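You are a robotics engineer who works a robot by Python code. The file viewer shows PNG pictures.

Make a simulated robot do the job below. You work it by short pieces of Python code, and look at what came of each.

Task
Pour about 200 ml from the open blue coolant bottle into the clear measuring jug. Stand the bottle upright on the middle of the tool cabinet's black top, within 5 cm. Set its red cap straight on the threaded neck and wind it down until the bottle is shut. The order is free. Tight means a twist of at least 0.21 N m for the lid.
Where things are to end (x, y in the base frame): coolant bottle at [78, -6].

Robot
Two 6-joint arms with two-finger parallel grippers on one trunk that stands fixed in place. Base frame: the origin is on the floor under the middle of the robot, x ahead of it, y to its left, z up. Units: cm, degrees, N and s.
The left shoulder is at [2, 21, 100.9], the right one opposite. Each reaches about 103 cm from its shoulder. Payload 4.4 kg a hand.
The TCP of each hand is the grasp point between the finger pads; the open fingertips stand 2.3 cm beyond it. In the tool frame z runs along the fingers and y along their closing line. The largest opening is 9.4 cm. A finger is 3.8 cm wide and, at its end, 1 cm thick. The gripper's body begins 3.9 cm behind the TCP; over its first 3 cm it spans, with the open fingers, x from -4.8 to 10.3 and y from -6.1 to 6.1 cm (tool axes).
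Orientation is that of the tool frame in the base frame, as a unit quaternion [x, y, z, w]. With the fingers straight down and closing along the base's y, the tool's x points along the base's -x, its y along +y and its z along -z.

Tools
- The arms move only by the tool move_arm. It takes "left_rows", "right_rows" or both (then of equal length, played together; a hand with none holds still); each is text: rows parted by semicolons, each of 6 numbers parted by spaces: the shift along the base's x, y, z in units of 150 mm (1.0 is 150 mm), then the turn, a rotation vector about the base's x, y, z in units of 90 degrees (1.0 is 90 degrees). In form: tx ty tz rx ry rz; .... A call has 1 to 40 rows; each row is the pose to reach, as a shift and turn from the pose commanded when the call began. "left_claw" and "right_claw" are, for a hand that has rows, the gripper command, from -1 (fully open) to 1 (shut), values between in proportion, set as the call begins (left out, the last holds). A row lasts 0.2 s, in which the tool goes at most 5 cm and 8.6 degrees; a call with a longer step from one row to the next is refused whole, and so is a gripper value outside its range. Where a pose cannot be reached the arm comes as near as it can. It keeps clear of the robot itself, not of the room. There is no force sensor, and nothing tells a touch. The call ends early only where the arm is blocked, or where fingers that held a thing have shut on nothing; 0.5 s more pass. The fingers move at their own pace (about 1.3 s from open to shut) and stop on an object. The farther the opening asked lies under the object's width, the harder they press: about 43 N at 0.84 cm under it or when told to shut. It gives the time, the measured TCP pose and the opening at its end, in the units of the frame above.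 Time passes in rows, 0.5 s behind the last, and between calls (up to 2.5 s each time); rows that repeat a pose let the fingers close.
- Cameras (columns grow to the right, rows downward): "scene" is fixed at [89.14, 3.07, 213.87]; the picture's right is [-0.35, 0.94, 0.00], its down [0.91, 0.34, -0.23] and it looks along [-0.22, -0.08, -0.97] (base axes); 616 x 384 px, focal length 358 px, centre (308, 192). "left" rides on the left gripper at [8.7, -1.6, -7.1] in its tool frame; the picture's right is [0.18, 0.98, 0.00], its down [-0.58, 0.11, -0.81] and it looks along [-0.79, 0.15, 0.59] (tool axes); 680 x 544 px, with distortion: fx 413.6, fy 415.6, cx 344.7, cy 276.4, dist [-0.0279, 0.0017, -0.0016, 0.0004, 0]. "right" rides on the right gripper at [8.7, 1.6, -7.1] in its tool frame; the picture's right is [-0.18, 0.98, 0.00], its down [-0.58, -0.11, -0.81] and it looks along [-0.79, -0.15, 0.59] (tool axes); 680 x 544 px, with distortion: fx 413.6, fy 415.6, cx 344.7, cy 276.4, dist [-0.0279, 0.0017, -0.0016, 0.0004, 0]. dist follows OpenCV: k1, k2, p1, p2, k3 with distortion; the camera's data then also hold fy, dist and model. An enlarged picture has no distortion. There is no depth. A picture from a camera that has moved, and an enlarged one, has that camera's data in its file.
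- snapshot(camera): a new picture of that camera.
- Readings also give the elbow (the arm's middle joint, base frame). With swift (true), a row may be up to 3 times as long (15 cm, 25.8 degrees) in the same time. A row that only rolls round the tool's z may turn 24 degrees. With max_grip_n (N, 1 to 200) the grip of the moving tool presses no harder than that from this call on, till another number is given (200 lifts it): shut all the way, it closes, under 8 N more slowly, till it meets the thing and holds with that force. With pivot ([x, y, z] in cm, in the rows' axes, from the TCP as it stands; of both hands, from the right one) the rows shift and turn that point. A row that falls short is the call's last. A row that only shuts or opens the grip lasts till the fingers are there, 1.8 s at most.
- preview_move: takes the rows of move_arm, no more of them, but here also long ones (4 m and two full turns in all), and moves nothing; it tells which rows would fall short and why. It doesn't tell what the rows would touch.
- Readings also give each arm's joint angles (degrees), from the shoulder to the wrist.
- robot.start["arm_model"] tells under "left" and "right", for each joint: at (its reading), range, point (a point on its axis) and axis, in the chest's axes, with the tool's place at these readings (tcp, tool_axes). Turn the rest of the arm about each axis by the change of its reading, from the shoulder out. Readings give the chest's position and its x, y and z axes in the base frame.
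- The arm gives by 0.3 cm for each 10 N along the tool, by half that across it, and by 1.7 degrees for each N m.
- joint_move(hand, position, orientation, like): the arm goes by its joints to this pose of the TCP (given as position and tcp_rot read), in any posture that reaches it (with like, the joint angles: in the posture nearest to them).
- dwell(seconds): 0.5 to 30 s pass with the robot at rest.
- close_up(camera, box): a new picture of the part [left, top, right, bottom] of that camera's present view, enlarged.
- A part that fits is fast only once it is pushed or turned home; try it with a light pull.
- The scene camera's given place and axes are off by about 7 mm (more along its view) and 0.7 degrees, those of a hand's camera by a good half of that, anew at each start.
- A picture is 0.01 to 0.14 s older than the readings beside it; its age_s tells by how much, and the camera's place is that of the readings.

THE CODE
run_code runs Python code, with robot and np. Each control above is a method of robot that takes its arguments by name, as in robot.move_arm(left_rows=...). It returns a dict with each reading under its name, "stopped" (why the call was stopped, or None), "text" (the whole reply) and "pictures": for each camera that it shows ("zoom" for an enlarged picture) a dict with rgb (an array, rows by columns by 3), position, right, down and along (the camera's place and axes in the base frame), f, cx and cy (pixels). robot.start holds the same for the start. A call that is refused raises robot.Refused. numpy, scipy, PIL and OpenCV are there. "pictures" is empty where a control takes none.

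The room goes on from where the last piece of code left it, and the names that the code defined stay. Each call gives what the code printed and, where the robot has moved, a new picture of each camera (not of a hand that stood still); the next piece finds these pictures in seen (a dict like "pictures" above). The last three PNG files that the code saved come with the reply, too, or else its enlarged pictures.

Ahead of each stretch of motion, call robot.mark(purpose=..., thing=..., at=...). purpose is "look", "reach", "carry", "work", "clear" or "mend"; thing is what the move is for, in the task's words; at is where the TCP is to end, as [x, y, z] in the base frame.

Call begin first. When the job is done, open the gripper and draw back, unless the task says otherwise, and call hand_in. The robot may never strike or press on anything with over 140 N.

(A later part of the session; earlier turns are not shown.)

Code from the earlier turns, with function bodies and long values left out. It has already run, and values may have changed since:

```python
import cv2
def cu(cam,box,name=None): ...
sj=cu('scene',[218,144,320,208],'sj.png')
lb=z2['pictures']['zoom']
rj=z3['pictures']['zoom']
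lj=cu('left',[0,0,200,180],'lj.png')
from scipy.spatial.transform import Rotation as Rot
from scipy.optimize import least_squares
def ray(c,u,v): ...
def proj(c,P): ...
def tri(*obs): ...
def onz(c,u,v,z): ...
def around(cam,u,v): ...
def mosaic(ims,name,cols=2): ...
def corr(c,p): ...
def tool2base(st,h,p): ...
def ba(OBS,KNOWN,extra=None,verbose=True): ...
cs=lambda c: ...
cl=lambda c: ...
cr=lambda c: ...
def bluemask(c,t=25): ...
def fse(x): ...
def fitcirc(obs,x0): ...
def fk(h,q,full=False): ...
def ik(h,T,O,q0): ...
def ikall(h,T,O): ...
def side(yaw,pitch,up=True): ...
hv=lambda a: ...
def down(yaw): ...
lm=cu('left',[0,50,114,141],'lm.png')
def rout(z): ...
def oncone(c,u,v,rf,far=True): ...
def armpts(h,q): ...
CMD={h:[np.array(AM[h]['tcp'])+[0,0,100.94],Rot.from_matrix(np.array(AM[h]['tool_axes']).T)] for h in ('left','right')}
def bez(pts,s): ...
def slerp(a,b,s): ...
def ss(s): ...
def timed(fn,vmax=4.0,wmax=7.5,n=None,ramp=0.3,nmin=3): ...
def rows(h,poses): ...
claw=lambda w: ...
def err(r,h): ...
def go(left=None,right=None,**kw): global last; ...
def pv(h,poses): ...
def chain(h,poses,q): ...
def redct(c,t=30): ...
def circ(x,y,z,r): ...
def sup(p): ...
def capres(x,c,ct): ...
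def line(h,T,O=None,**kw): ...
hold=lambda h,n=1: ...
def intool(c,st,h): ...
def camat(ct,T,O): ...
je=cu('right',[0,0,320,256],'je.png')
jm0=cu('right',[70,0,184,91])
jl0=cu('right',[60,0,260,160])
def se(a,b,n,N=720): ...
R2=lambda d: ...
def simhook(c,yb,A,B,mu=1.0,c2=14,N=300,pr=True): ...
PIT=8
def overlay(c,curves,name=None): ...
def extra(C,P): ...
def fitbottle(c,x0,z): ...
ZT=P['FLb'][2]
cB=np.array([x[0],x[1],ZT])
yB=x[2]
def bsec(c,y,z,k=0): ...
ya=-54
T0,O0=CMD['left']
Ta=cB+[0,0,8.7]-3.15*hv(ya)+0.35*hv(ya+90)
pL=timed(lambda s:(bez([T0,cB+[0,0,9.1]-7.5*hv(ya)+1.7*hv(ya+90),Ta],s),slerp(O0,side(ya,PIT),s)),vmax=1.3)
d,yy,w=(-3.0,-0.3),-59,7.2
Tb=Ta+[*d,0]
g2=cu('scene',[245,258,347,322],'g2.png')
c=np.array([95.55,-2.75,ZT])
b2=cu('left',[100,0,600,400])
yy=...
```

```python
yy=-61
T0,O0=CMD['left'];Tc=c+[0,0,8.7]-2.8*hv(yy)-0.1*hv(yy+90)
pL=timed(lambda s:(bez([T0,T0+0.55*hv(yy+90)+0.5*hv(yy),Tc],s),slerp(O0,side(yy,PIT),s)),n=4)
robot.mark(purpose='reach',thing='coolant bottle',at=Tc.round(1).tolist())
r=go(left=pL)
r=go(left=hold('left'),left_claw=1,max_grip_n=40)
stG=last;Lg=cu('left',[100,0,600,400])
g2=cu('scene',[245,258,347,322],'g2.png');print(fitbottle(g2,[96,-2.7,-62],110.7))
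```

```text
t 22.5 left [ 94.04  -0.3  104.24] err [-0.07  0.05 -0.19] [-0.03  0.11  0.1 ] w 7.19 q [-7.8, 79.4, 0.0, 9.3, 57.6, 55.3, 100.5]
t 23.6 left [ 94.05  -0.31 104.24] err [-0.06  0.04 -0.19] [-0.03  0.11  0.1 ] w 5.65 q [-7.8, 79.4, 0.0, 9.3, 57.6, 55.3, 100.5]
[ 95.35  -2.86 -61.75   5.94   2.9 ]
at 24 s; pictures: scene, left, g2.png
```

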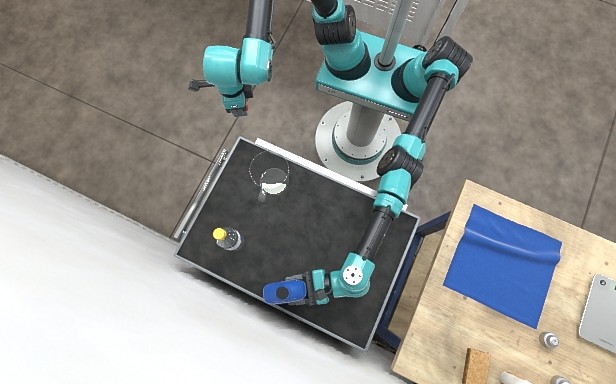

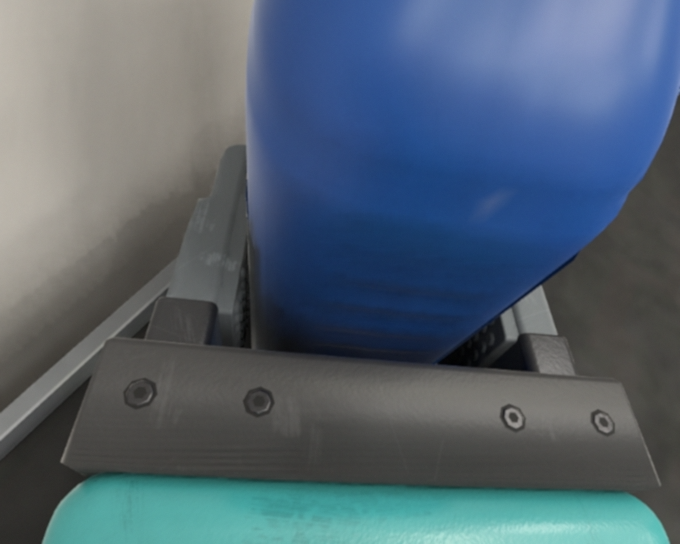

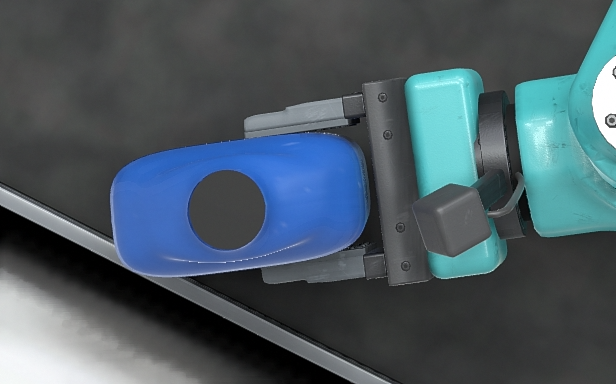

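```python
mo=onz(cs(g2),227,210,116.92);print(mo)
HB=116.92-ZT
cG=np.array([95.4,-2.87,ZT]);RB=Rot.from_euler('z',-61.4,degrees=True)
Rg=Rot.from_quat(stG['left_tcp_rot']);pB=Rg.inv().apply(cG-stG['left_position']);oB=Rg.inv()*RB;print('bottle in tool',pB)
rimobs=[(cs(sj),[(193,155),(204,105),(240,66),(205,211),(243,251),(427,155),(413,205),(380,243),(412,98)]),(cr(rj),[(137,335),(150,270),(160,408),(215,450),(270,458),(390,417),(450,350),(474,270),(455,205)]),(cl(lj),[(100,208),(215,285),(270,370),(280,420),(250,462),(160,473),(60,440)]),(cr(je),[(20,194),(80,184),(170,199),(250,230),(50,429),(150,487),(230,508),(300,513),(360,502)])]
print('rim',fitcirc(rimobs,[63,-20,110,6]))
print('handle',tri((cr(rj),320,424),(cl(lj),202,453)),tri((cr(rj),330,488),(cl(lj),255,512)),tri((cr(rj),330,500),(cl(lj),255,524)))
def prof(z,z0=14.6,z1=19.6):
    k=ss((z-z0)/(z1-z0));return 5.95+(1.7-5.95)*k,2.95+(1.7-2.95)*k,4-2*k
def bring(z,N=60,k=0):
    a,b,n=prof(z);q=se(a-k,b-k,n,N);return np.c_[q,np.full(N,z)]
overlay(cl(lb),[Rot.from_euler('z',yB,degrees=True).apply(bring(z))+cB for z in (1,13,14.6,15.6,16.6,17.6,18.6,19.6,HB)],'o1.png')
gx,gy,gz=np.meshgrid(np.arange(.05,6,.1),np.arange(-2.975,3,.05),np.arange(.25,HB,.1),indexing='ij')
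a,b,n=prof(gz);ins=(np.abs(gx/(a-.1))**n+np.abs(gy/(b-.1))**n)<1
WV=ins.sum(0)*.1*.05*.1*2;GY,GZ=gy[0],gz[0]
def vmax(th):
    t=np.radians(th);h=(GY+1.6)*np.sin(t)+(GZ-HB)*np.cos(t);return (WV*np.clip(.5-h/.06,0,1)).sum()
print([(t,round(vmax(t))) for t in (0,30,40,50,55,60,65,68,70,72,74,76,78,80,82,84,86,88,90)])
```

```text
[ 95.41  -2.87 116.92]
bottle in tool [-8.03  0.05  4.05]
rim (array([ 63.8 , -20.48, 110.51,   5.91]), np.float64(0.11259749975261432))
handle (array([ 69.33, -19.8 , 109.23]), [0.02, 0.02]) (array([ 73.07, -19.39, 108.52]), [0.08, 0.08]) (array([ 73.49, -19.44, 108.81]), [0.06, 0.06])
[(0, 1061), (30, 1053), (40, 1050), (50, 1041), (55, 1029), (60, 1007), (65, 972), (68, 942), (70, 916), (72, 884), (74, 844), (76, 791), (78, 721), (80, 635), (82, 546), (84, 459), (86, 372), (88, 286), (90, 200)]
at 24 s; pictures: o1.png
```

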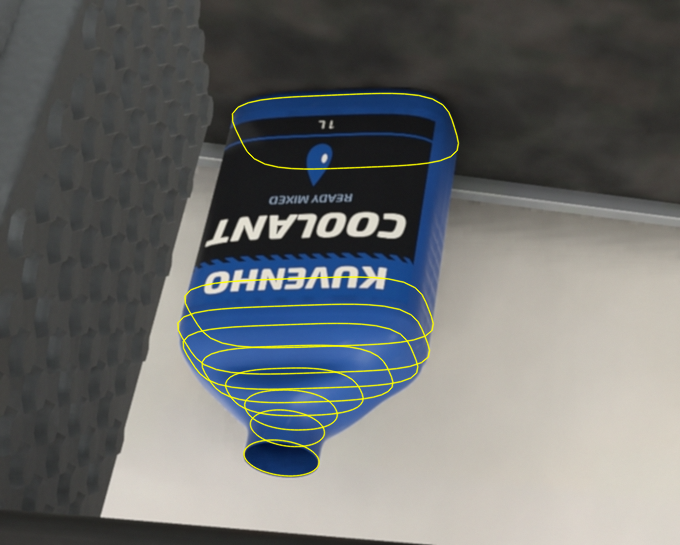

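```python
from scipy.spatial import cKDTree
JC=np.array([63.7,-20.5]);ZR=110.55
jug=np.concatenate([circ(*JC,z,4.9+(z-ZT)*1.15/(ZR-ZT)) for z in np.linspace(ZT,ZR,20)]+[np.array([[*(JC+rr*hv(6)[:2]+w*hv(96)[:2]),z] for rr in np.arange(6,10.6,.5) for w in (-1,0,1) for z in np.arange(100,110.1,.5)])])
wb=np.concatenate([circ(87.2,-24.8,z,3.4 if z<113 else 2.2) for z in np.linspace(ZT,117.6,20)])
KJ,KW=cKDTree(jug),cKDTree(wb)
BP=np.concatenate([bring(z) for z in np.linspace(0,HB,40)]+[bring(0)*[k,k,1] for k in (.3,.6)])
def boxp(x,y,z): return np.array(np.meshgrid(*[np.linspace(a,b,int((b-a)/.8)+2) for a,b in (x,y,z)])).reshape(3,-1).T
HP=np.concatenate([boxp((-2,2),(2.9,4.4),(-4,2.3)),boxp((-2,2),(-4.4,-2.9),(-4,2.3)),boxp((-4.8,4),(-5.3,5.3),(-10,-3.9)),boxp((4,10.3),(-3.6,.5),(-9.5,-5)),boxp((-5,5),(-5,5),(-22,-10))])
LIP=np.array([0,-1.7,HB]);YP=-53
def bpose(T,O): return T+O.apply(pB),O*oB
def clear(T,O):
    b,R=bpose(T,O);p=np.r_[b+R.apply(BP),T+O.apply(HP)]
    return np.array([KJ.query(p)[0].min(),KW.query(p)[0].min(),p[:,2].min()-ZT])
def bori(th,yaw): return Rot.from_euler('z',yaw,degrees=True)*Rot.from_euler('x',th,degrees=True)
def pourpose(th,h=None,back=None):
    if h is None: h=np.interp(th,[50,55,60,65,70,75,80,85,90,100],[9.8,8.2,6.9,5.7,4.7,3.9,3.3,2.9,2.7,2.2])
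    if back is None: back=np.interp(th,[50,70],[1.8,1.2])
    R=bori(th,YP);b=np.r_[JC,ZR+h]+back*hv(YP+90)-R.apply(LIP);O=R*oB.inv();return b-O.apply(pB),O
for th in range(50,101,5): print(th,pourpose(th)[0],clear(*pourpose(th)))
T0,O0=CMD['left'];T1,O1=pourpose(52)
def carry(s):
    O=bori(52*ss((s-.3)/1.4)*2,-61.4+(YP+61.4)*ss(s))*oB.inv()
    d=(O0*(RB*oB.inv()).inv()).as_rotvec()*(1-s)
    return bez([T0,T0+[-1.5,0,8],T1+[8,4,1],T1],s),Rot.from_rotvec(d)*O
pL=timed(carry,vmax=2.2,wmax=5.5)
Q=chain('left',pL+[pourpose(t) for t in range(55,101,5)],last['left_joint angles'])
for p,q in zip(pL,Q): print(p[0],clear(*p),q)
print(Q[len(pL):]);pv('left',pL+[pourpose(t) for t in range(55,101,5)])
```

```text
50 [ 72.05 -10.59 113.53] [ 1.98  8.23 10.04]
55 [ 72.37 -10.34 112.9 ] [1.69 8.23 9.84]
60 [ 72.62 -10.15 112.62] [ 1.51  8.23 10.04]
65 [ 72.8  -10.02 112.47] [ 1.29  8.23 10.12]
70 [ 72.91  -9.94 112.55] [ 1.16  8.23 10.36]
75 [ 73.06  -9.82 112.85] [ 1.2   8.23 10.87]
80 [ 73.13  -9.77 113.36] [ 1.33  8.23 11.64]
85 [ 73.13  -9.77 114.08] [ 1.43  8.24 12.66]
90 [ 73.04  -9.84 114.99] [ 1.73  8.31 13.87]
95 [ 72.88  -9.96 115.84] [ 1.96  8.46 14.26]
100 [ 72.65 -10.13 116.67] [ 2.15  8.73 14.46]
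[ 94.08  -0.35 104.57] [22.16 14.94  0.33] [ -7.89  79.97   0.     7.91  57.05  55.64 101.32   0.  ]
[ 93.99  -0.36 104.96] [22.09 14.89  0.72] [ -7.97  79.04   0.     9.42  57.34  55.24 100.79   0.  ]
[ 93.75  -0.41 105.73] [21.87 14.74  1.49] [-8.16 77.07  0.   12.7  58.04 54.31 99.57  0.  ]
[ 93.22  -0.57 106.88] [21.36 14.38  2.64] [-8.52 73.93  0.   18.08 59.28 52.63 97.49  0.  ]
[ 92.25  -0.93 108.25] [20.41 13.69  4.01] [-9.1  69.92  0.   25.12 61.12 50.16 94.61  0.  ]
[ 90.86  -1.51 109.58] [19.02 12.68  5.34] [-9.87 65.68  0.   32.77 63.5  47.17 91.21  0.  ]
[ 89.21  -2.23 110.69] [17.36 11.53  6.43] [-10.74  61.78   0.    40.    66.27  44.07  87.26   0.  ]
[ 87.45  -3.04 111.55] [15.61 10.37  7.19] [-11.65  58.32   0.    46.62  69.49  40.87  81.46   0.  ]
[ 85.64  -3.89 112.21] [13.84  9.27  7.71] [-12.57  55.28   0.    52.67  73.29  37.73  73.96   0.  ]
[ 83.78  -4.78 112.71] [12.05  8.34  8.08] [-13.47  52.59   0.    58.22  77.83  34.78  64.84   0.  ]
[ 81.93  -5.67 113.08] [10.3   7.68  8.35] [-14.29  50.27   0.    63.3   83.24  32.2   54.21   0.  ]
[ 80.24  -6.49 113.31] [8.75 7.35 8.56] [-14.95  48.42   0.    67.66  89.1   30.29  43.06   0.  ]
[ 78.69  -7.25 113.44] [7.41 7.2  8.75] [-15.47  46.92   0.    71.53  95.32  29.02  31.54   0.  ]
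[ 77.24  -7.97 113.51] [6.32 7.3  8.94] [-15.89  45.69   0.    75.09 101.82  28.36  19.72   0.  ]
[ 75.87  -8.65 113.52] [5.07 7.49 9.16] [-16.23  44.68   0.    78.44 108.38  28.3    7.82   0.  ]
[ 74.63  -9.26 113.48] [3.93 7.73 9.38] [-16.52  43.89   0.    81.48 114.44  28.74  -3.35   0.  ]
[ 73.63  -9.76 113.42] [3.04 7.94 9.59] [-16.77  43.34   0.    83.93 119.24  29.46 -12.49   0.  ]
[ 72.92 -10.12 113.36] [2.44 8.08 9.76] [-16.96  42.99   0.    85.68 122.53  30.16 -19.02   0.  ]
[ 72.48 -10.34 113.31] [2.09 8.17 9.87] [-17.09  42.79   0.    86.74 124.47  30.66 -22.99   0.  ]
[ 72.26 -10.44 113.28] [1.94 8.21 9.93] [-17.15  42.7    0.    87.25 125.37  30.92 -24.89   0.  ]
[ 72.18 -10.48 113.27] [1.89 8.23 9.95] [-17.17  42.67   0.    87.44 125.7   31.02 -25.6    0.  ]
[[-16.83  43.04   0.    87.57 126.59  31.75 -29.65   0.  ]
 [-16.43  43.43   0.    87.67 127.71  32.69 -35.87   0.  ]
 [-16.14  43.71   0.    87.78 128.72  33.58 -41.93   0.  ]
 [-15.98  43.81   0.    87.87 129.56  34.31 -47.7    0.  ]
 [-15.88  43.79   0.    87.72 129.96  34.83 -52.94   0.  ]
 [-15.91  43.6    0.    87.57 130.25  35.2  -57.97   0.  ]
 [-16.06  43.26   0.    87.4  130.44  35.4  -62.8    0.  ]
 [-16.33  42.76   0.    87.22 130.51  35.45 -67.45   0.  ]
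 [-16.63  42.28   0.    87.15 130.69  35.6  -72.24   0.  ]
 [-16.98  41.8    0.    87.18 130.92  35.78 -77.1    0.  ]]
every row is in reach
at 24 s; pictures: scene
```

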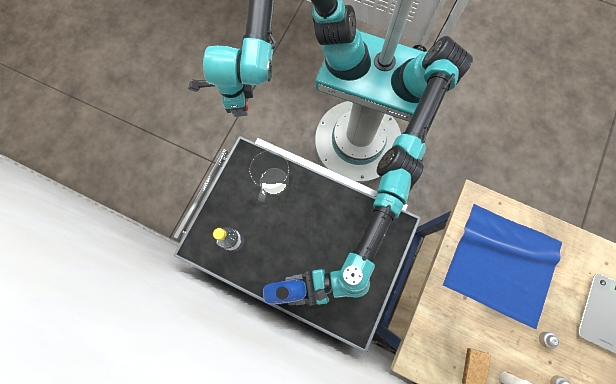

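```python
def pourpose(th,h=None,back=None):
    if h is None: h=np.interp(th,[45,50,55,60,65,70,75,80,85,90,100],[11.9,10.4,8.9,7.6,6.4,5.3,4.4,3.7,3.2,2.8,2.3])
    if back is None: back=np.interp(th,[45,70],[2.3,1.2])
    R=bori(th,YP);b=np.r_[JC,ZR+h]+back*hv(YP+90)-R.apply(LIP);O=R*oB.inv();return b-O.apply(pB),O
T0,O0=CMD['left'];T1,O1=pourpose(45)
def carry(s):
    O=bori(45*ss((s-.3)/1.4)*2,-61.4+(YP+61.4)*ss(s))*oB.inv()
    d=(O0*(RB*oB.inv()).inv()).as_rotvec()*(1-s)
    return bez([T0,T0+[-1.5,0,8],T1+[8,4,1],T1],s),Rot.from_rotvec(d)*O
pL=timed(carry,vmax=2.2,wmax=5.5);print(np.min([clear(*p) for p in pL],0),len(pL))
robot.mark(purpose='carry',thing='coolant bottle',at=T1.round(1).tolist())
r=go(left=pL)
def bcurves(st,zs=(1,14.6,HB)):
    b,R=bpose(np.array(st['left_position']),Rot.from_quat(st['left_tcp_rot']));return [b+R.apply(bring(z)) for z in zs]
rv=cu('right',[0,0,440,352]);overlay(cr(rv),bcurves(r)+[circ(*JC,ZR,5.9)],'o1.png')
sv=cu('scene',[230,140,350,250]);overlay(cs(sv),bcurves(r)+[circ(*JC,ZR,5.9)],'o2.png')
```

```text
[2.69 7.25 0.33] 20
t 28.2 left [ 72.01 -10.7  114.64] err [ 0.07 -0.03 -0.07] [-0.2   0.04 -0.02] w 5.65 q [-18.1, 41.7, 0.0, 86.3, 122.1, 29.0, -14.3]
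at 28 s; pictures: scene, left, o1.png, o2.png
```

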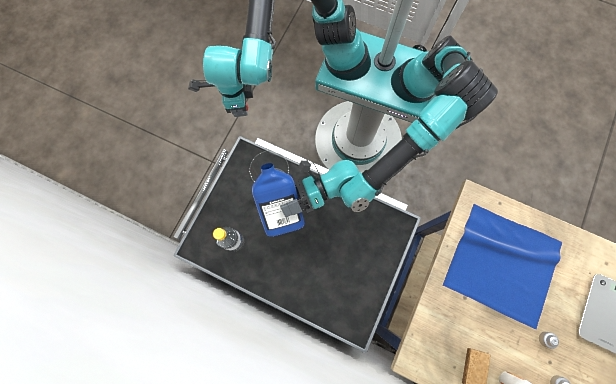

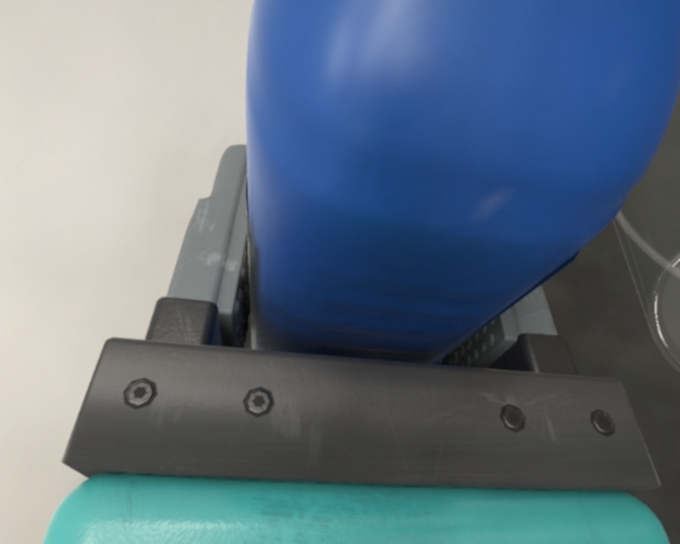

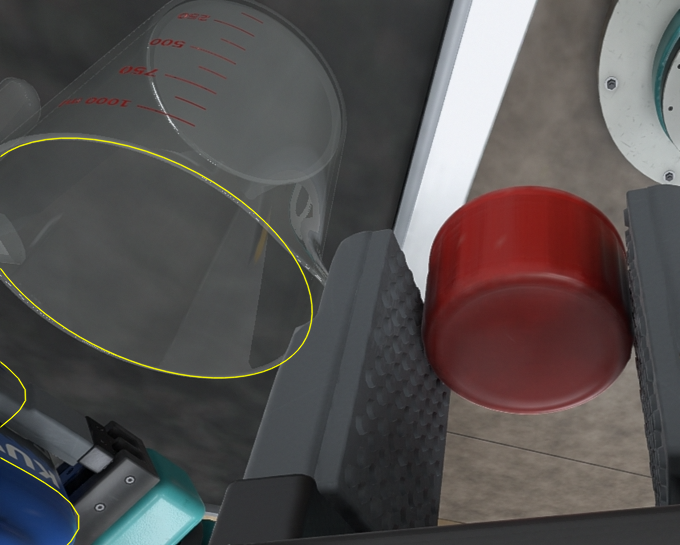

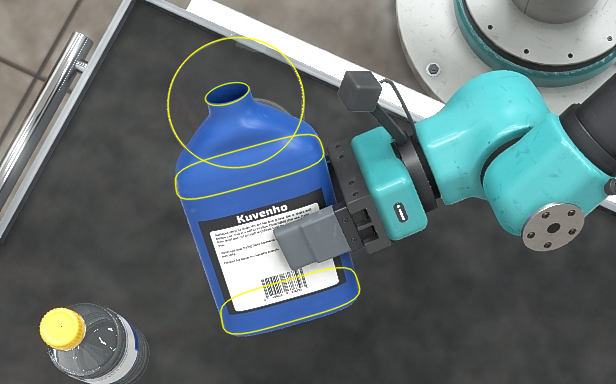

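```python
TH=45
def tilt(th,n=None,wmax=3.5):
    global TH
    a=TH;p=timed(lambda s:pourpose(a+(th-a)*s),wmax=wmax,n=n,nmin=2);TH=th
    return go(left=p)
robot.mark(purpose='work',thing='pour coolant into the measuring jug',at=pourpose(80)[0].round(1).tolist())
r=tilt(68)
print(r['pictures'].keys())
rv=cu('right',[0,0,420,336],'rv.png')
rmo=cu('right',[0,210,150,330],'rmo.png')
```

```text
t 30.6 left [ 73.05  -9.96 113.  ] err [ 0.15 -0.01 -0.15] [-0.09  0.05 -0.19] w 5.65 q [-16.3, 43.4, 0.0, 87.3, 128.4, 33.3, -44.3]
dict_keys([])
at 31 s; pictures: scene, left, rv.png, rmo.png
```

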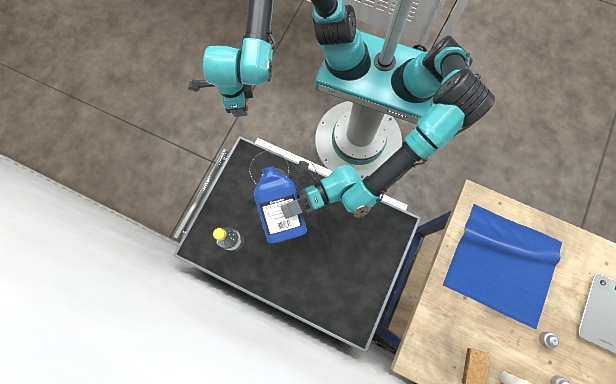

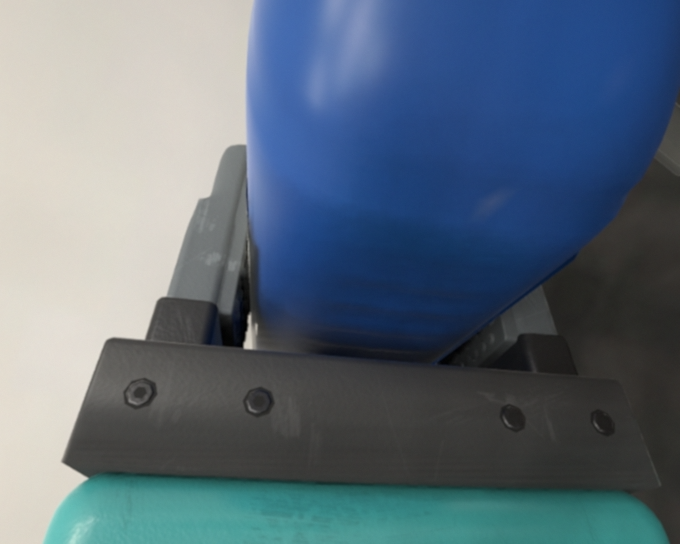

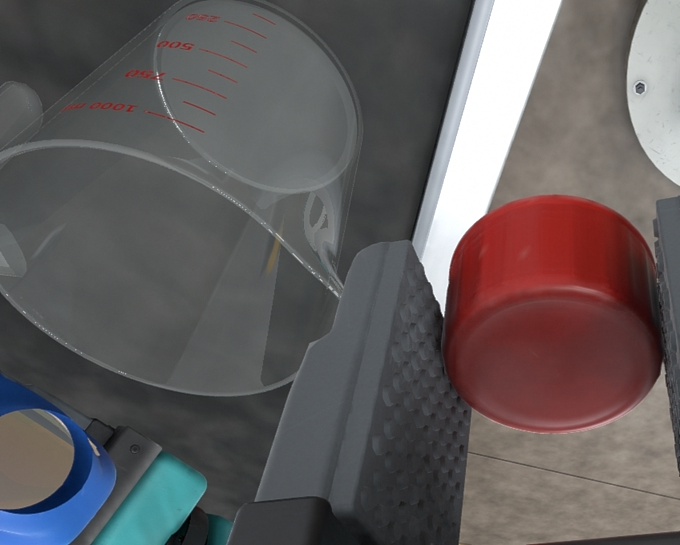

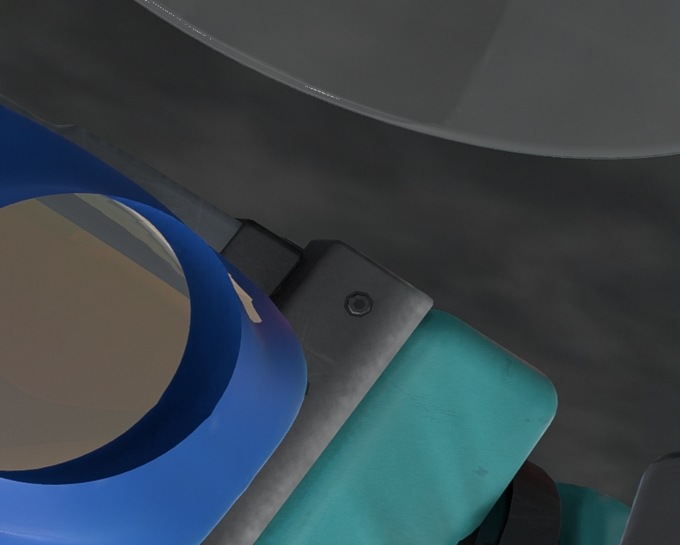

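```python
b,R=bpose(np.array(last['left_position']),Rot.from_quat(last['left_tcp_rot']))
def fin(p):
    a,bb,n=prof(p[2]);return (abs(p[0]/a)**n+abs(p[1]/bb)**n)**(1/n)
def vlev(th,dz):
    t=np.radians(th);h=(GY+1.7)*np.sin(t)+(GZ-HB)*np.cos(t)-dz;return (WV*np.clip(.5-h/.06,0,1)).sum()
lipz=(b+R.apply(LIP))[2];print(lipz)
for uv in [(40,201),(110,250),(185,310),(230,275),(257,320)]:
    o,d=ray(cr(rmo),*uv);ts=np.arange(20,40,.02);pp=R.inv().apply(o+ts[:,None]*d-b);f=np.array([fin(p) for p in pp])<1
    for i in np.nonzero(f[1:]!=f[:-1])[0]:
        dz=(o+ts[i]*d)[2]-lipz;print(uv,pp[i],round(dz,2),round(vlev(68,dz)))
def rout(z): return 4.9+(z-ZT)*(6.0-4.9)/(ZR-ZT)
MK=[(125,490,30),(125,570,68),(250,384,56),(250,537,118),(375,411,128),(375,503,170),(500,294,156),(500,467,223),(750,198,263),(750,392,335),(1000,92,381),(1000,311,457)]
for v,u,w in MK: print(v,oncone(cr(jm0),u,w,rout,False))
print(tri((cr(jm0),384,56),(cl(lm),154,81)),tri((cr(jm0),294,156),(cl(lm),76,152)))
print('floor',fitcirc([(cr(jl0),[(117,160),(190,285),(300,365),(400,385),(490,350),(531,250),(490,130),(400,40)]),(cr(rj),[(138,150),(230,244),(325,203),(367,105),(275,6),(170,58)]),(cl(lj),[(126,100),(183,41),(300,98),(371,205),(310,266),(180,208)])],[63,-20,97,4.3]))
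```

```text
116.15855563276793
(40, 201) [ 1.52 -0.77 22.01] 1.17 1023
(40, 201) [-3.31 -2.87  9.3 ] -5.56 171
(110, 250) [ 1.68 -0.32 24.46] 2.51 1060
(110, 250) [-4.39 -2.7   9.9 ] -5.18 215
(185, 310) [ 1.7   0.13 26.56] 3.72 1061
(185, 310) [-1.41 -0.94 19.8 ] 0.18 950
(185, 310) [-2.15 -1.19 18.2 ] -0.66 866
(185, 310) [-5.32 -2.28 11.32] -4.26 338
(230, 275) [ 1.68 -0.33 26.74] 3.36 1061
(230, 275) [-0.99 -1.38 21.02] 0.24 954
(230, 275) [-2.96 -2.15 16.8 ] -2.07 684
(230, 275) [-4.37 -2.71 13.78] -3.72 422
(257, 320) [ 1.71  0.07 27.76] 4.11 1061
(257, 320) [-1.36 -1.01 21.51] 0.76 996
(257, 320) [-3.71 -1.84 16.72] -1.81 721
(257, 320) [-5.2  -2.36 13.67] -3.45 468
125 [ 63.66 -25.54  97.65]
125 [ 62.72 -25.46  97.78]
250 [ 64.42 -25.61  99.18]
250 [ 62.68 -25.57  99.44]
375 [ 63.62 -25.79 100.93]
375 [ 62.63 -25.69 101.04]
500 [ 64.39 -25.85 102.36]
500 [ 62.6  -25.79 102.56]
750 [ 64.37 -26.07 105.27]
750 [ 62.53 -26.   105.44]
1000 [ 64.35 -26.28 108.01]
1000 [ 62.46 -26.19 108.13]
(array([ 64.2 , -25.83,  99.57]), [0.09, 0.09]) (array([ 64.2 , -26.04, 102.64]), [0.09, 0.09])
floor (array([ 63.92, -20.56,  96.24,   4.73]), np.float64(0.11398291283563011))
at 31 s; pictures: none, as the robot has not moved
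```

```python
jref=cu('right',[40,0,260,176])
r=tilt(77,n=4)
rv=cu('right',[0,0,420,336],'rv.png')
rmo=cu('right',[0,180,170,316],'rmo.png')
```

```text
t 31.7 left [ 73.02  -9.76 113.38] err [-0.08  0.04 -0.13] [ 0.13  0.16 -0.08] w 5.65 q [-16.0, 43.4, 0.0, 87.3, 129.4, 34.3, -54.1]
at 32 s; pictures: scene, left, rv.png, rmo.png
```

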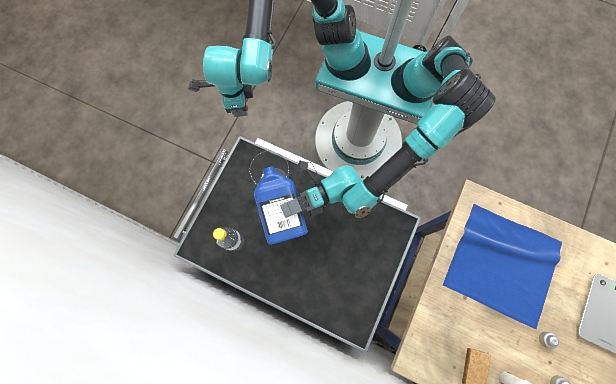

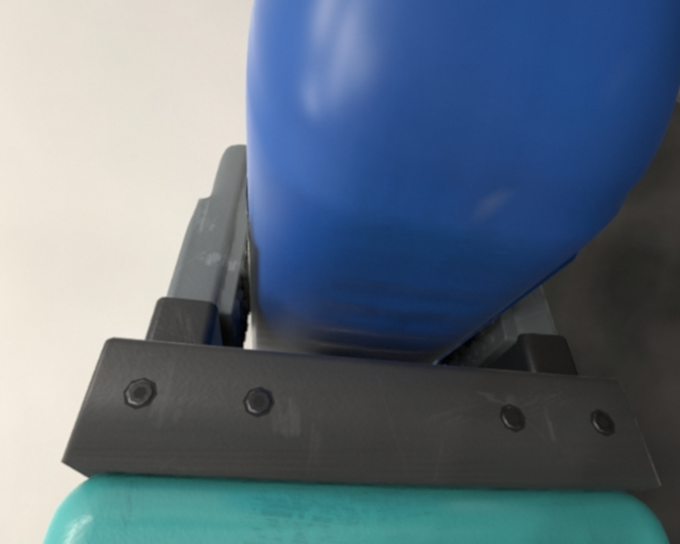

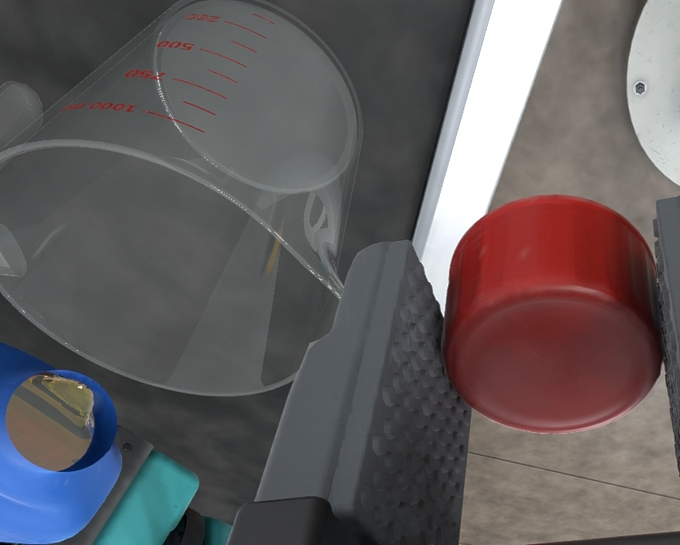

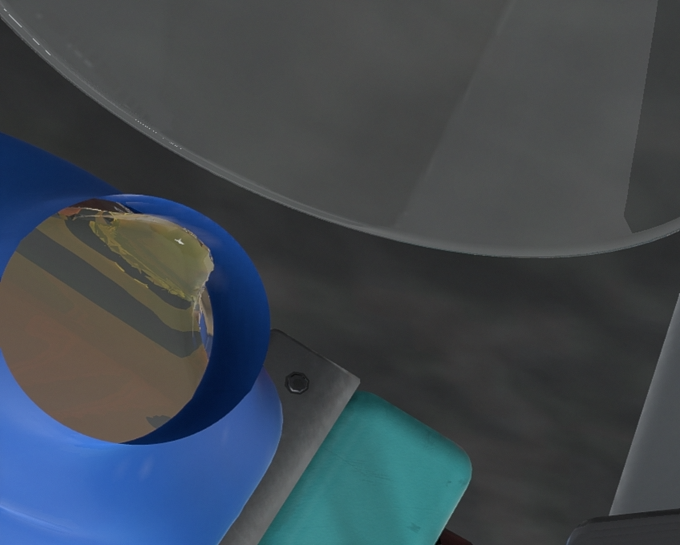

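```python
REC=[]
def grab():
    z=robot.close_up(camera='right',box=[40,0,260,176]);c=z['pictures']['zoom'];REC.append((z.get('t'),TH,c));return c
r=tilt(81,n=4);grab()
rv=cu('right',[0,0,420,336],'rv.png')
r=robot.dwell(seconds=1.0);print(r['t']);grab()
print([x[:2] for x in REC])
mosaic([x[2] for x in REC],'rec.png')
```

```text
t 33.6 left [ 73.1   -9.87 113.82] err [-0.04 -0.1  -0.07] [-0.17 -0.   -0.  ] w 5.65 q [-16.1, 43.3, 0.0, 87.3, 130.1, 35.1, -58.4]
35.1
[(None, 81), (None, 81)]
at 35 s; pictures: scene, left, rv.png, rec.png
```

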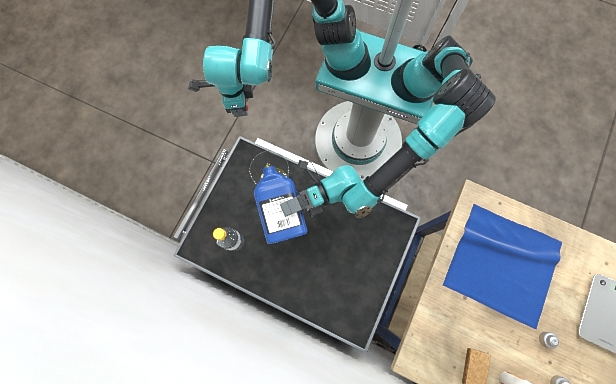

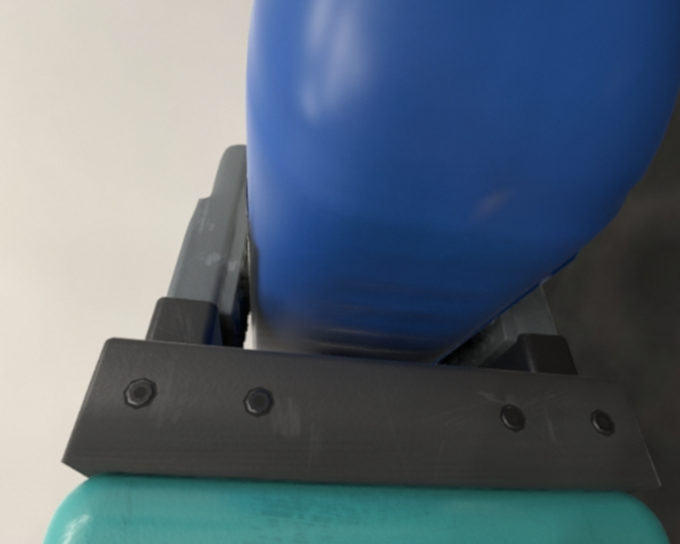

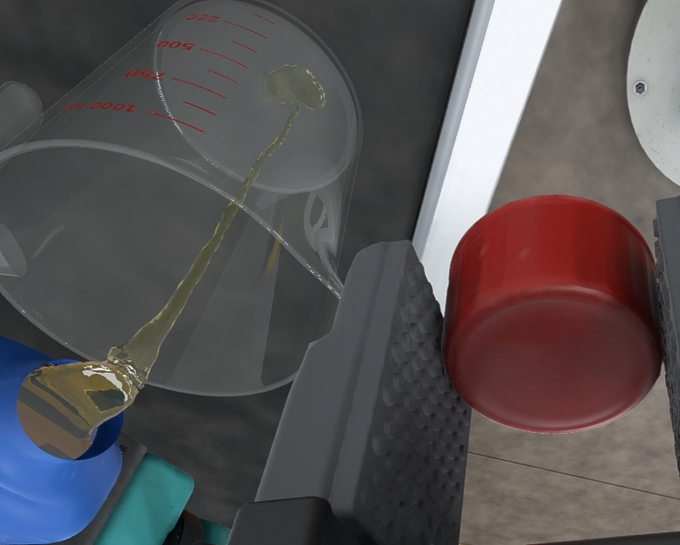

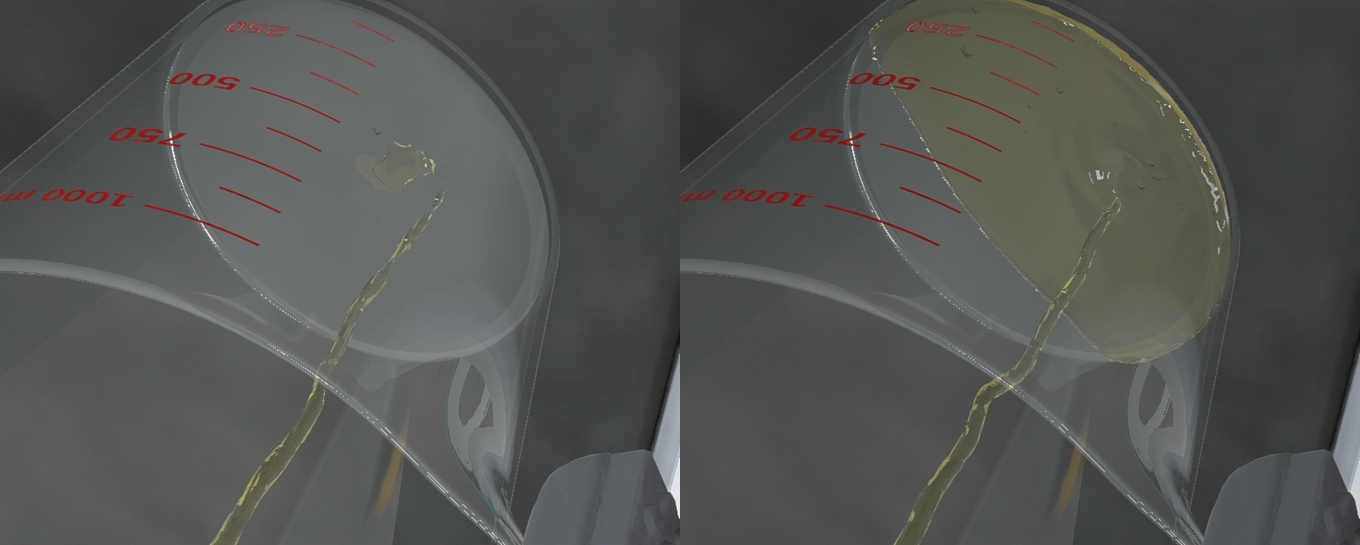

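```python
cj=cr(jref)
# floor circle as this camera sees it
fp=[(117,160),(190,285),(300,365),(400,385),(490,350),(531,250),(490,130),(400,40),(250,335)]
s=least_squares(lambda x:[np.linalg.norm(onz(cr(jl0),u,v,96.2)[:2]-x[:2])-x[2] for u,v in fp],[63.8,-20.5,4.7]);JF=s.x;print(JF,s.fun)
rin=lambda z:JF[2]+(z-96.2)*0.078
ZS=np.arange(95.6,102,.02);VS=np.cumsum(np.pi*rin(ZS)**2)*.02;VS-=np.interp(96.2,ZS,VS)
AZ=np.arange(20,130,5)
UV=np.array([proj(cj,np.c_[JF[0]+rin(ZS)*np.cos(np.radians(a)),JF[1]+rin(ZS)*np.sin(np.radians(a)),ZS]) for a in AZ]).astype(np.float32)
def level(c,full=False):
    a=c['rgb'].astype(np.float32);y=cv2.GaussianBlur(((a[...,0]+a[...,1])/2-a[...,2]),(0,0),1.2)
    Y=cv2.remap(y,UV[...,0].copy(),UV[...,1].copy(),cv2.INTER_LINEAR)
    k=np.cumsum(np.where(Y>9,1,-1),1).argmax(1);v=VS[k]
    return (v,ZS[k],Y) if full else float(np.median(v))
z=robot.close_up(camera='right',box=[40,0,260,176]);c=z['pictures']['zoom'];print(z['text'])
v,zz,Y=level(c,True);print(v.round(),np.median(v),Y[5,::10])
overlay(cr(c),[circ(JF[0],JF[1],z,rin(z)) for z in np.interp([125,200,250],VS,ZS)],'o1.png');print(np.interp([125,200,250],VS,ZS))
```

```text
[ 64.03 -20.58   4.74] [ 0.04 -0.02  0.04  0.01 -0.03  0.03  0.02 -0.04 -0.05]
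2.98 times; it has an f, cx and cy of its own
[ 67.  66.  67.  69.  62.  63.  66.  66.  66.  67.  67. 116.  73.  70.  70.  75.  72.  75.  76.  79.  80.  80.] 69.50411100597951 [21.86 22.24 22.54 20.77 24.05 38.39 35.09 18.62  0.76 -0.27 -0.96 -0.32  1.1   0.22 -0.51 -1.5  -0.62 -0.72 -1.02 -0.96 -0.75 -0.35 -1.36 -1.6
 -1.52 -1.86 -1.02 -1.21 -0.8  -0.7  -0.8  -0.84 -0.63]
[97.92 98.91 99.56]
at 38 s; pictures: o1.png
```

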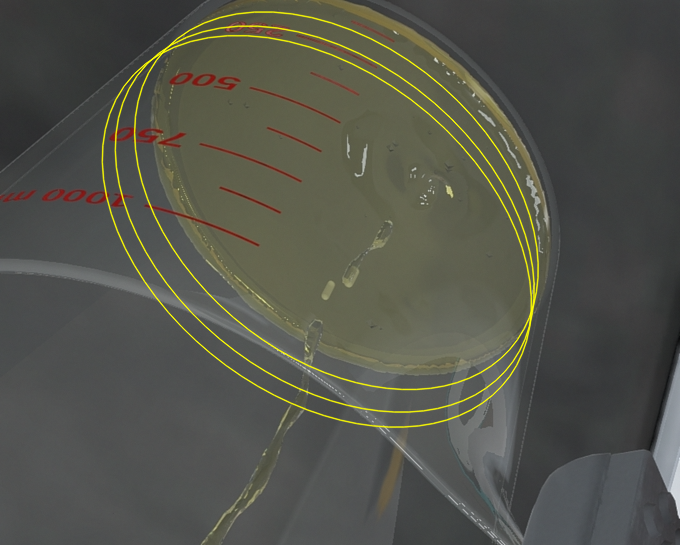

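```python
import time
H=[];print(level(grab()))
r=tilt(83.2,n=3);tl=r['t']
while True:
    v=level(grab());H.append((r['t'],v))
    hh=np.array(H[-3:]);rate=np.polyfit(hh[:,0],hh[:,1],1)[0] if len(hh)>1 else 15
    print(r['t'],TH,round(v),round(rate,1))
    if v+np.clip(rate,0,25)*1.0>=201 or len(H)>30: break
    if rate<6 and v<188 and r['t']-tl>2 and TH<86:
        r=tilt(TH+0.6,n=1);tl=r['t']
    else: r=robot.dwell(seconds=0.5)
p=[pourpose(TH-d) for d in (3,7,10.5,12.5,13)];TH-=13
r=go(left=p);print(level(grab()))
mosaic([x[2] for x in REC[-4:]],'rec.png')
```

```text
78.986869319824
t 41.9 left [ 73.17  -9.57 114.04] err [ 0.03  0.2  -0.12] [-0.11  0.31  0.03] w 5.65 q [-16.1, 43.1, 0.0, 87.3, 129.9, 34.9, -60.2]
41.9 83.2 91 15
42.6 83.2 105 21.1
43.3 83.2 114 16.4
44.0 83.2 123 12.7
44.6 83.2 131 13.8
45.3 83.2 136 9.7
46.0 83.2 140 5.9
t 46.7 left [ 73.09  -9.78 114.14] err [-0.04 -0.01 -0.09] [ 0.16 -0.09 -0.07] w 5.65 q [-16.2, 43.1, 0.0, 87.2, 129.9, 34.9, -61.1]
46.7 83.8 150 9.7
47.4 83.8 159 13.5
48.1 83.8 162 9.2
48.8 83.8 172 9.8
49.4 83.8 179 12.9
50.1 83.8 185 9.9
50.8 83.8 191 8.7
51.5 83.8 197 8.2
t 52.9 left [ 72.91 -10.09 113.12] err [-0.03 -0.17 -0.06] [-0.17  0.29  0.13] w 5.61 q [-16.3, 43.4, 0.0, 87.5, 129.2, 33.7, -47.5]
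183.65936905139722
at 53 s; pictures: scene, left, rec.png
```

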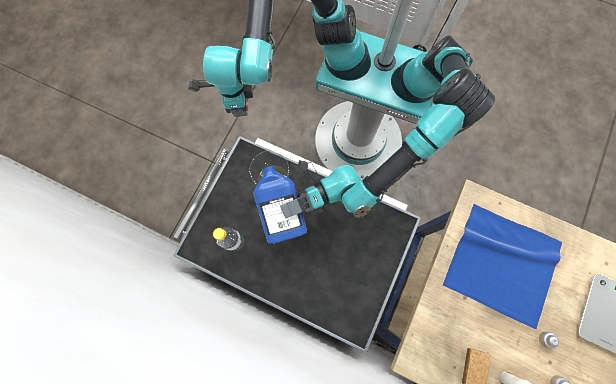

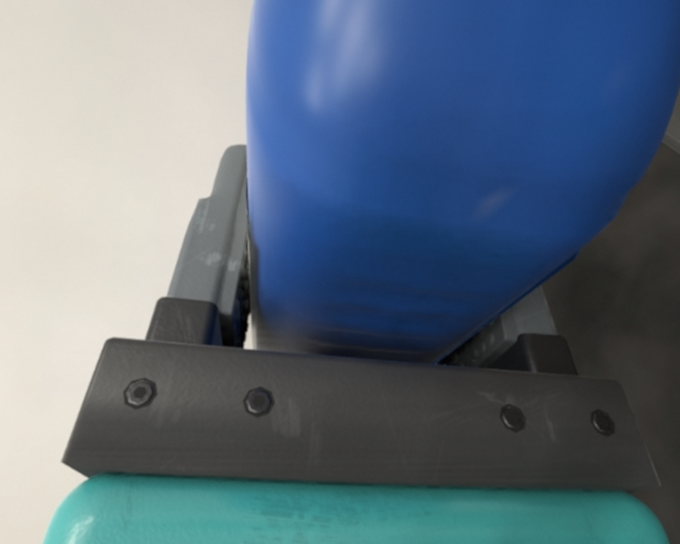

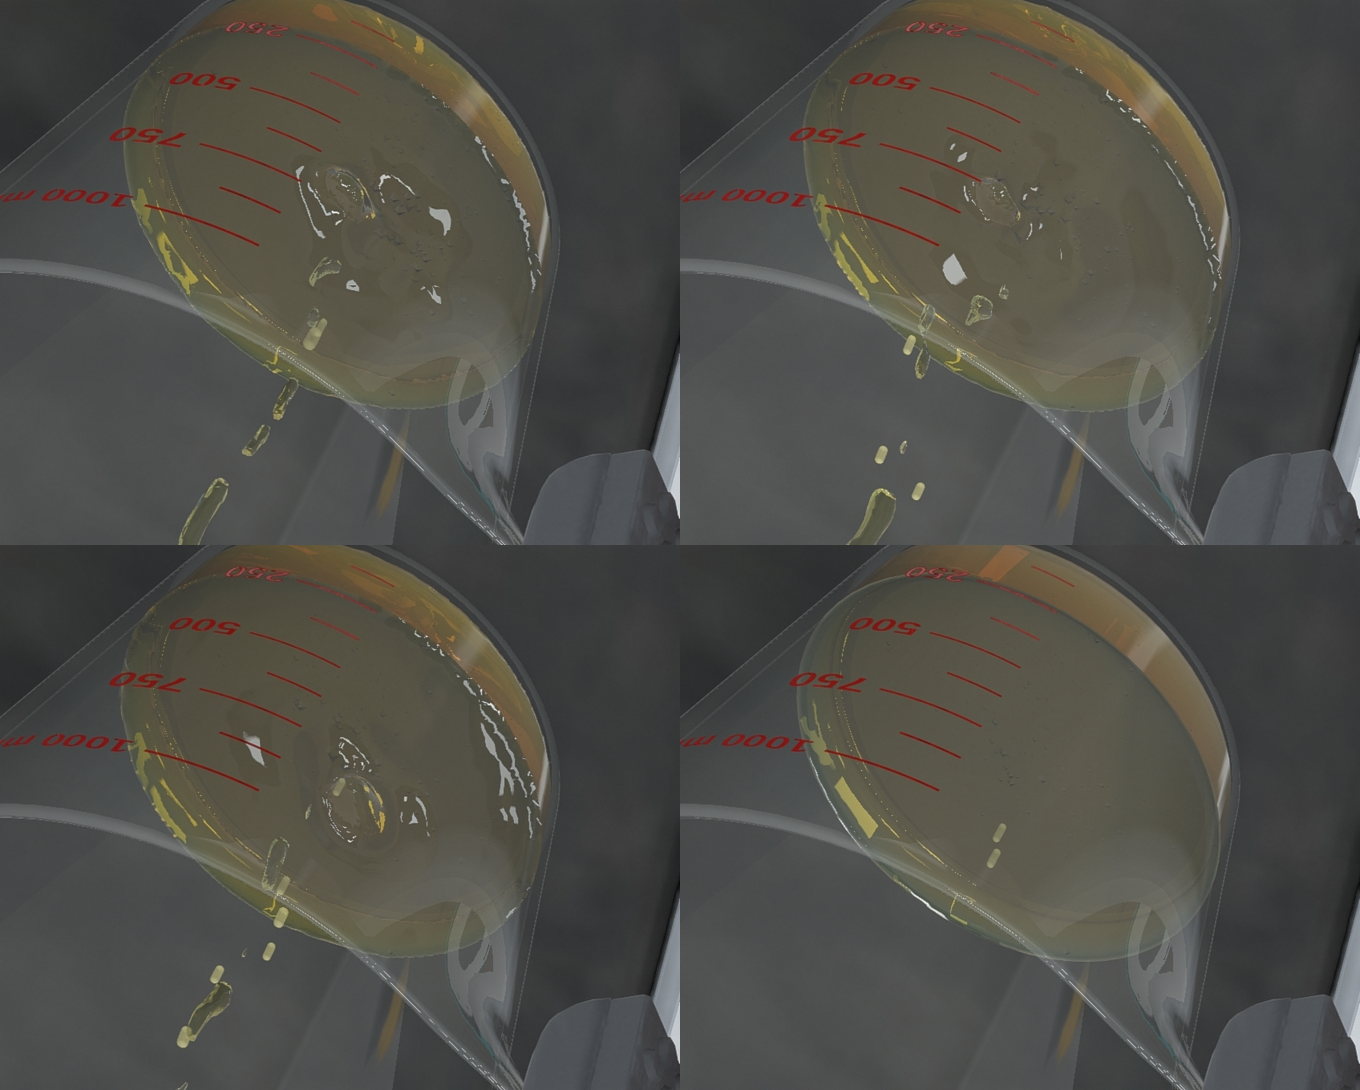

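```python
z=robot.close_up(camera='right',box=[40,0,260,176]);c=z['pictures']['zoom'];print(z['text'])
v,zz,Y=level(c,True);print(v.round())
o=overlay(cr(c),[circ(JF[0],JF[1],z,rin(z)) for z in np.interp([200],VS,ZS)])
jm1=cu('right',[70,0,184,91]);rv=cu('right',[0,0,420,336])
mosaic([c,o,jm1,rv],'o1.png')
sv=cu('scene',[230,140,350,250]);overlay(cs(sv),bcurves(last)+[circ(*JC,ZR,5.9)],'o2.png');
```

```text
2.98 times; it has an f, cx and cy of its own
[170. 170. 171. 176. 171. 167. 204. 185. 185. 190. 199. 187. 188. 188. 178. 179. 181. 182. 449. 184. 182. 167.]
at 53 s; pictures: o1.png, o2.png
```

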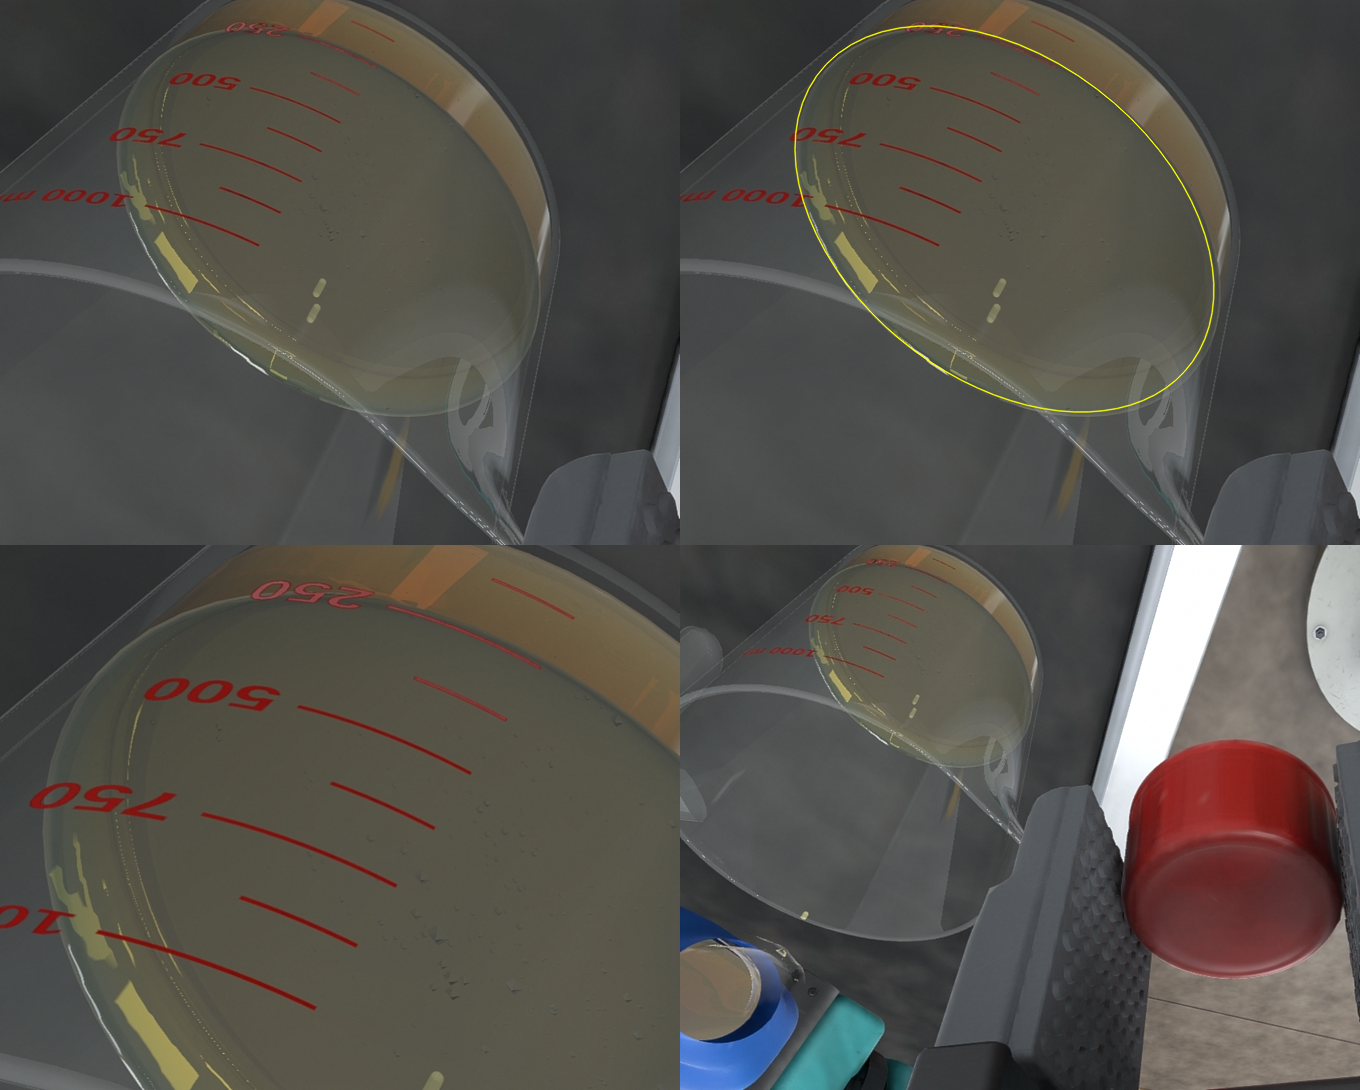

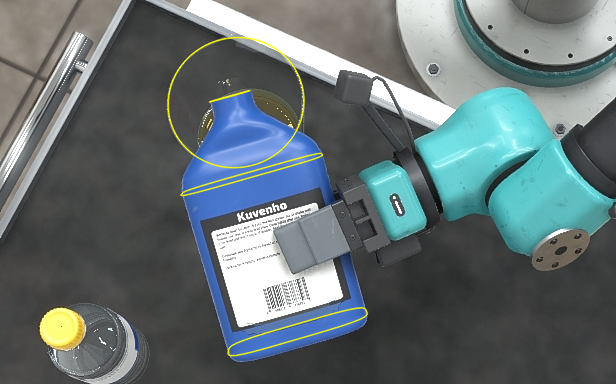

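```python
lp=[(118,150),(133,225),(182,300),(250,364),(340,405),(410,416),(480,399),(525,355),(540,290),(510,200),(450,122),(400,80),(220,29),(150,58)]
s=least_squares(lambda x:[np.linalg.norm(onz(cj,u,v,x[0])[:2]-JF[:2])-x[1] for u,v in lp],[99,4.9]);print(s.x,np.interp(s.x[0],ZS,VS))
YF=-55;cF=np.array([75.7,-6.1,ZT])
T0,O0=CMD['left'];O1=side(YF,PIT);T1=cF-O1.apply(pB);T1[2]=104.28;print(T1)
def back(s): return bez([T0,T0+[.3,.8,2.5],T1+[0,0,11],T1+[0,0,5],T1],s),slerp(O0,O1,1-(1-min(1,s/0.85))**1.6)
pL=timed(back,vmax=1.7,wmax=6.5,ramp=0.33)
for p in pL: print(p[0],clear(*p))
assert min(clear(*p)[0] for p in pL)>1.4
Q=chain('left',pL,last['left_joint angles']);print(Q[-1],np.abs(np.diff(Q,axis=0)).max(0))
robot.mark(purpose='carry',thing='coolant bottle',at=T1.round(1).tolist())
r=go(left=pL)
sv=cu('scene',[245,205,347,269]);overlay(cs(sv),bcurves(last),'o2.png')
jz=cu('scene',[222,150,324,214],'jz.png')
```

```text
[98.97  4.97] 204.3430290138855
[ 74.08  -3.7  104.28]
[ 72.94  -9.91 113.21] [ 1.74  8.24 11.04]
[ 72.95  -9.88 113.29] [ 1.87  8.25 11.08]
[ 72.97  -9.81 113.43] [ 2.13  8.29 11.16]
[ 73.01  -9.68 113.66] [ 2.51  8.37 11.29]
[ 73.07  -9.44 113.92] [ 3.01  8.53 11.27]
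[ 73.14  -9.08 114.19] [ 3.56  8.77 11.  ]
[ 73.24  -8.59 114.38] [ 4.1   9.09 10.69]
[ 73.35  -8.03 114.46] [ 4.59  9.48 10.34]
[ 73.46  -7.4  114.39] [5.03 9.91 9.96]
[ 73.58  -6.73 114.15] [ 5.42 10.38  9.5 ]
[ 73.7   -6.04 113.69] [ 5.78 10.87  8.93]
[ 73.81  -5.36 112.95] [ 6.08 11.36  8.19]
[ 73.92  -4.7  111.81] [ 6.39 11.84  7.16]
[ 74.    -4.18 110.27] [ 6.72 12.22  5.81]
[ 74.05  -3.89 108.69] [ 6.97 12.44  4.38]
[ 74.07  -3.76 107.24] [ 7.11 12.54  3.  ]
[ 74.08  -3.71 106.06] [ 7.16 12.58  1.81]
[ 74.08  -3.7  105.19] [ 7.17 12.59  0.95]
[ 74.08  -3.7  104.65] [ 7.17 12.59  0.41]
[ 74.08  -3.7  104.39] [ 7.17 12.59  0.14]
[ 74.08  -3.7  104.28] [ 7.17 12.59  0.03]
[ -9.2   47.48   0.    84.14 103.05  39.1   40.5    0.  ] [ 1.07  1.08  0.    0.78  4.01  1.72 10.04  0.  ]
t 57.4 left [ 73.98  -3.66 104.36] err [-0.1   0.04  0.08] [ 0.02 -0.43  0.28] w 5.61 q [-9.2, 47.3, 0.0, 84.4, 103.7, 38.9, 39.6]
at 57 s; pictures: scene, left, o2.png, jz.png
```

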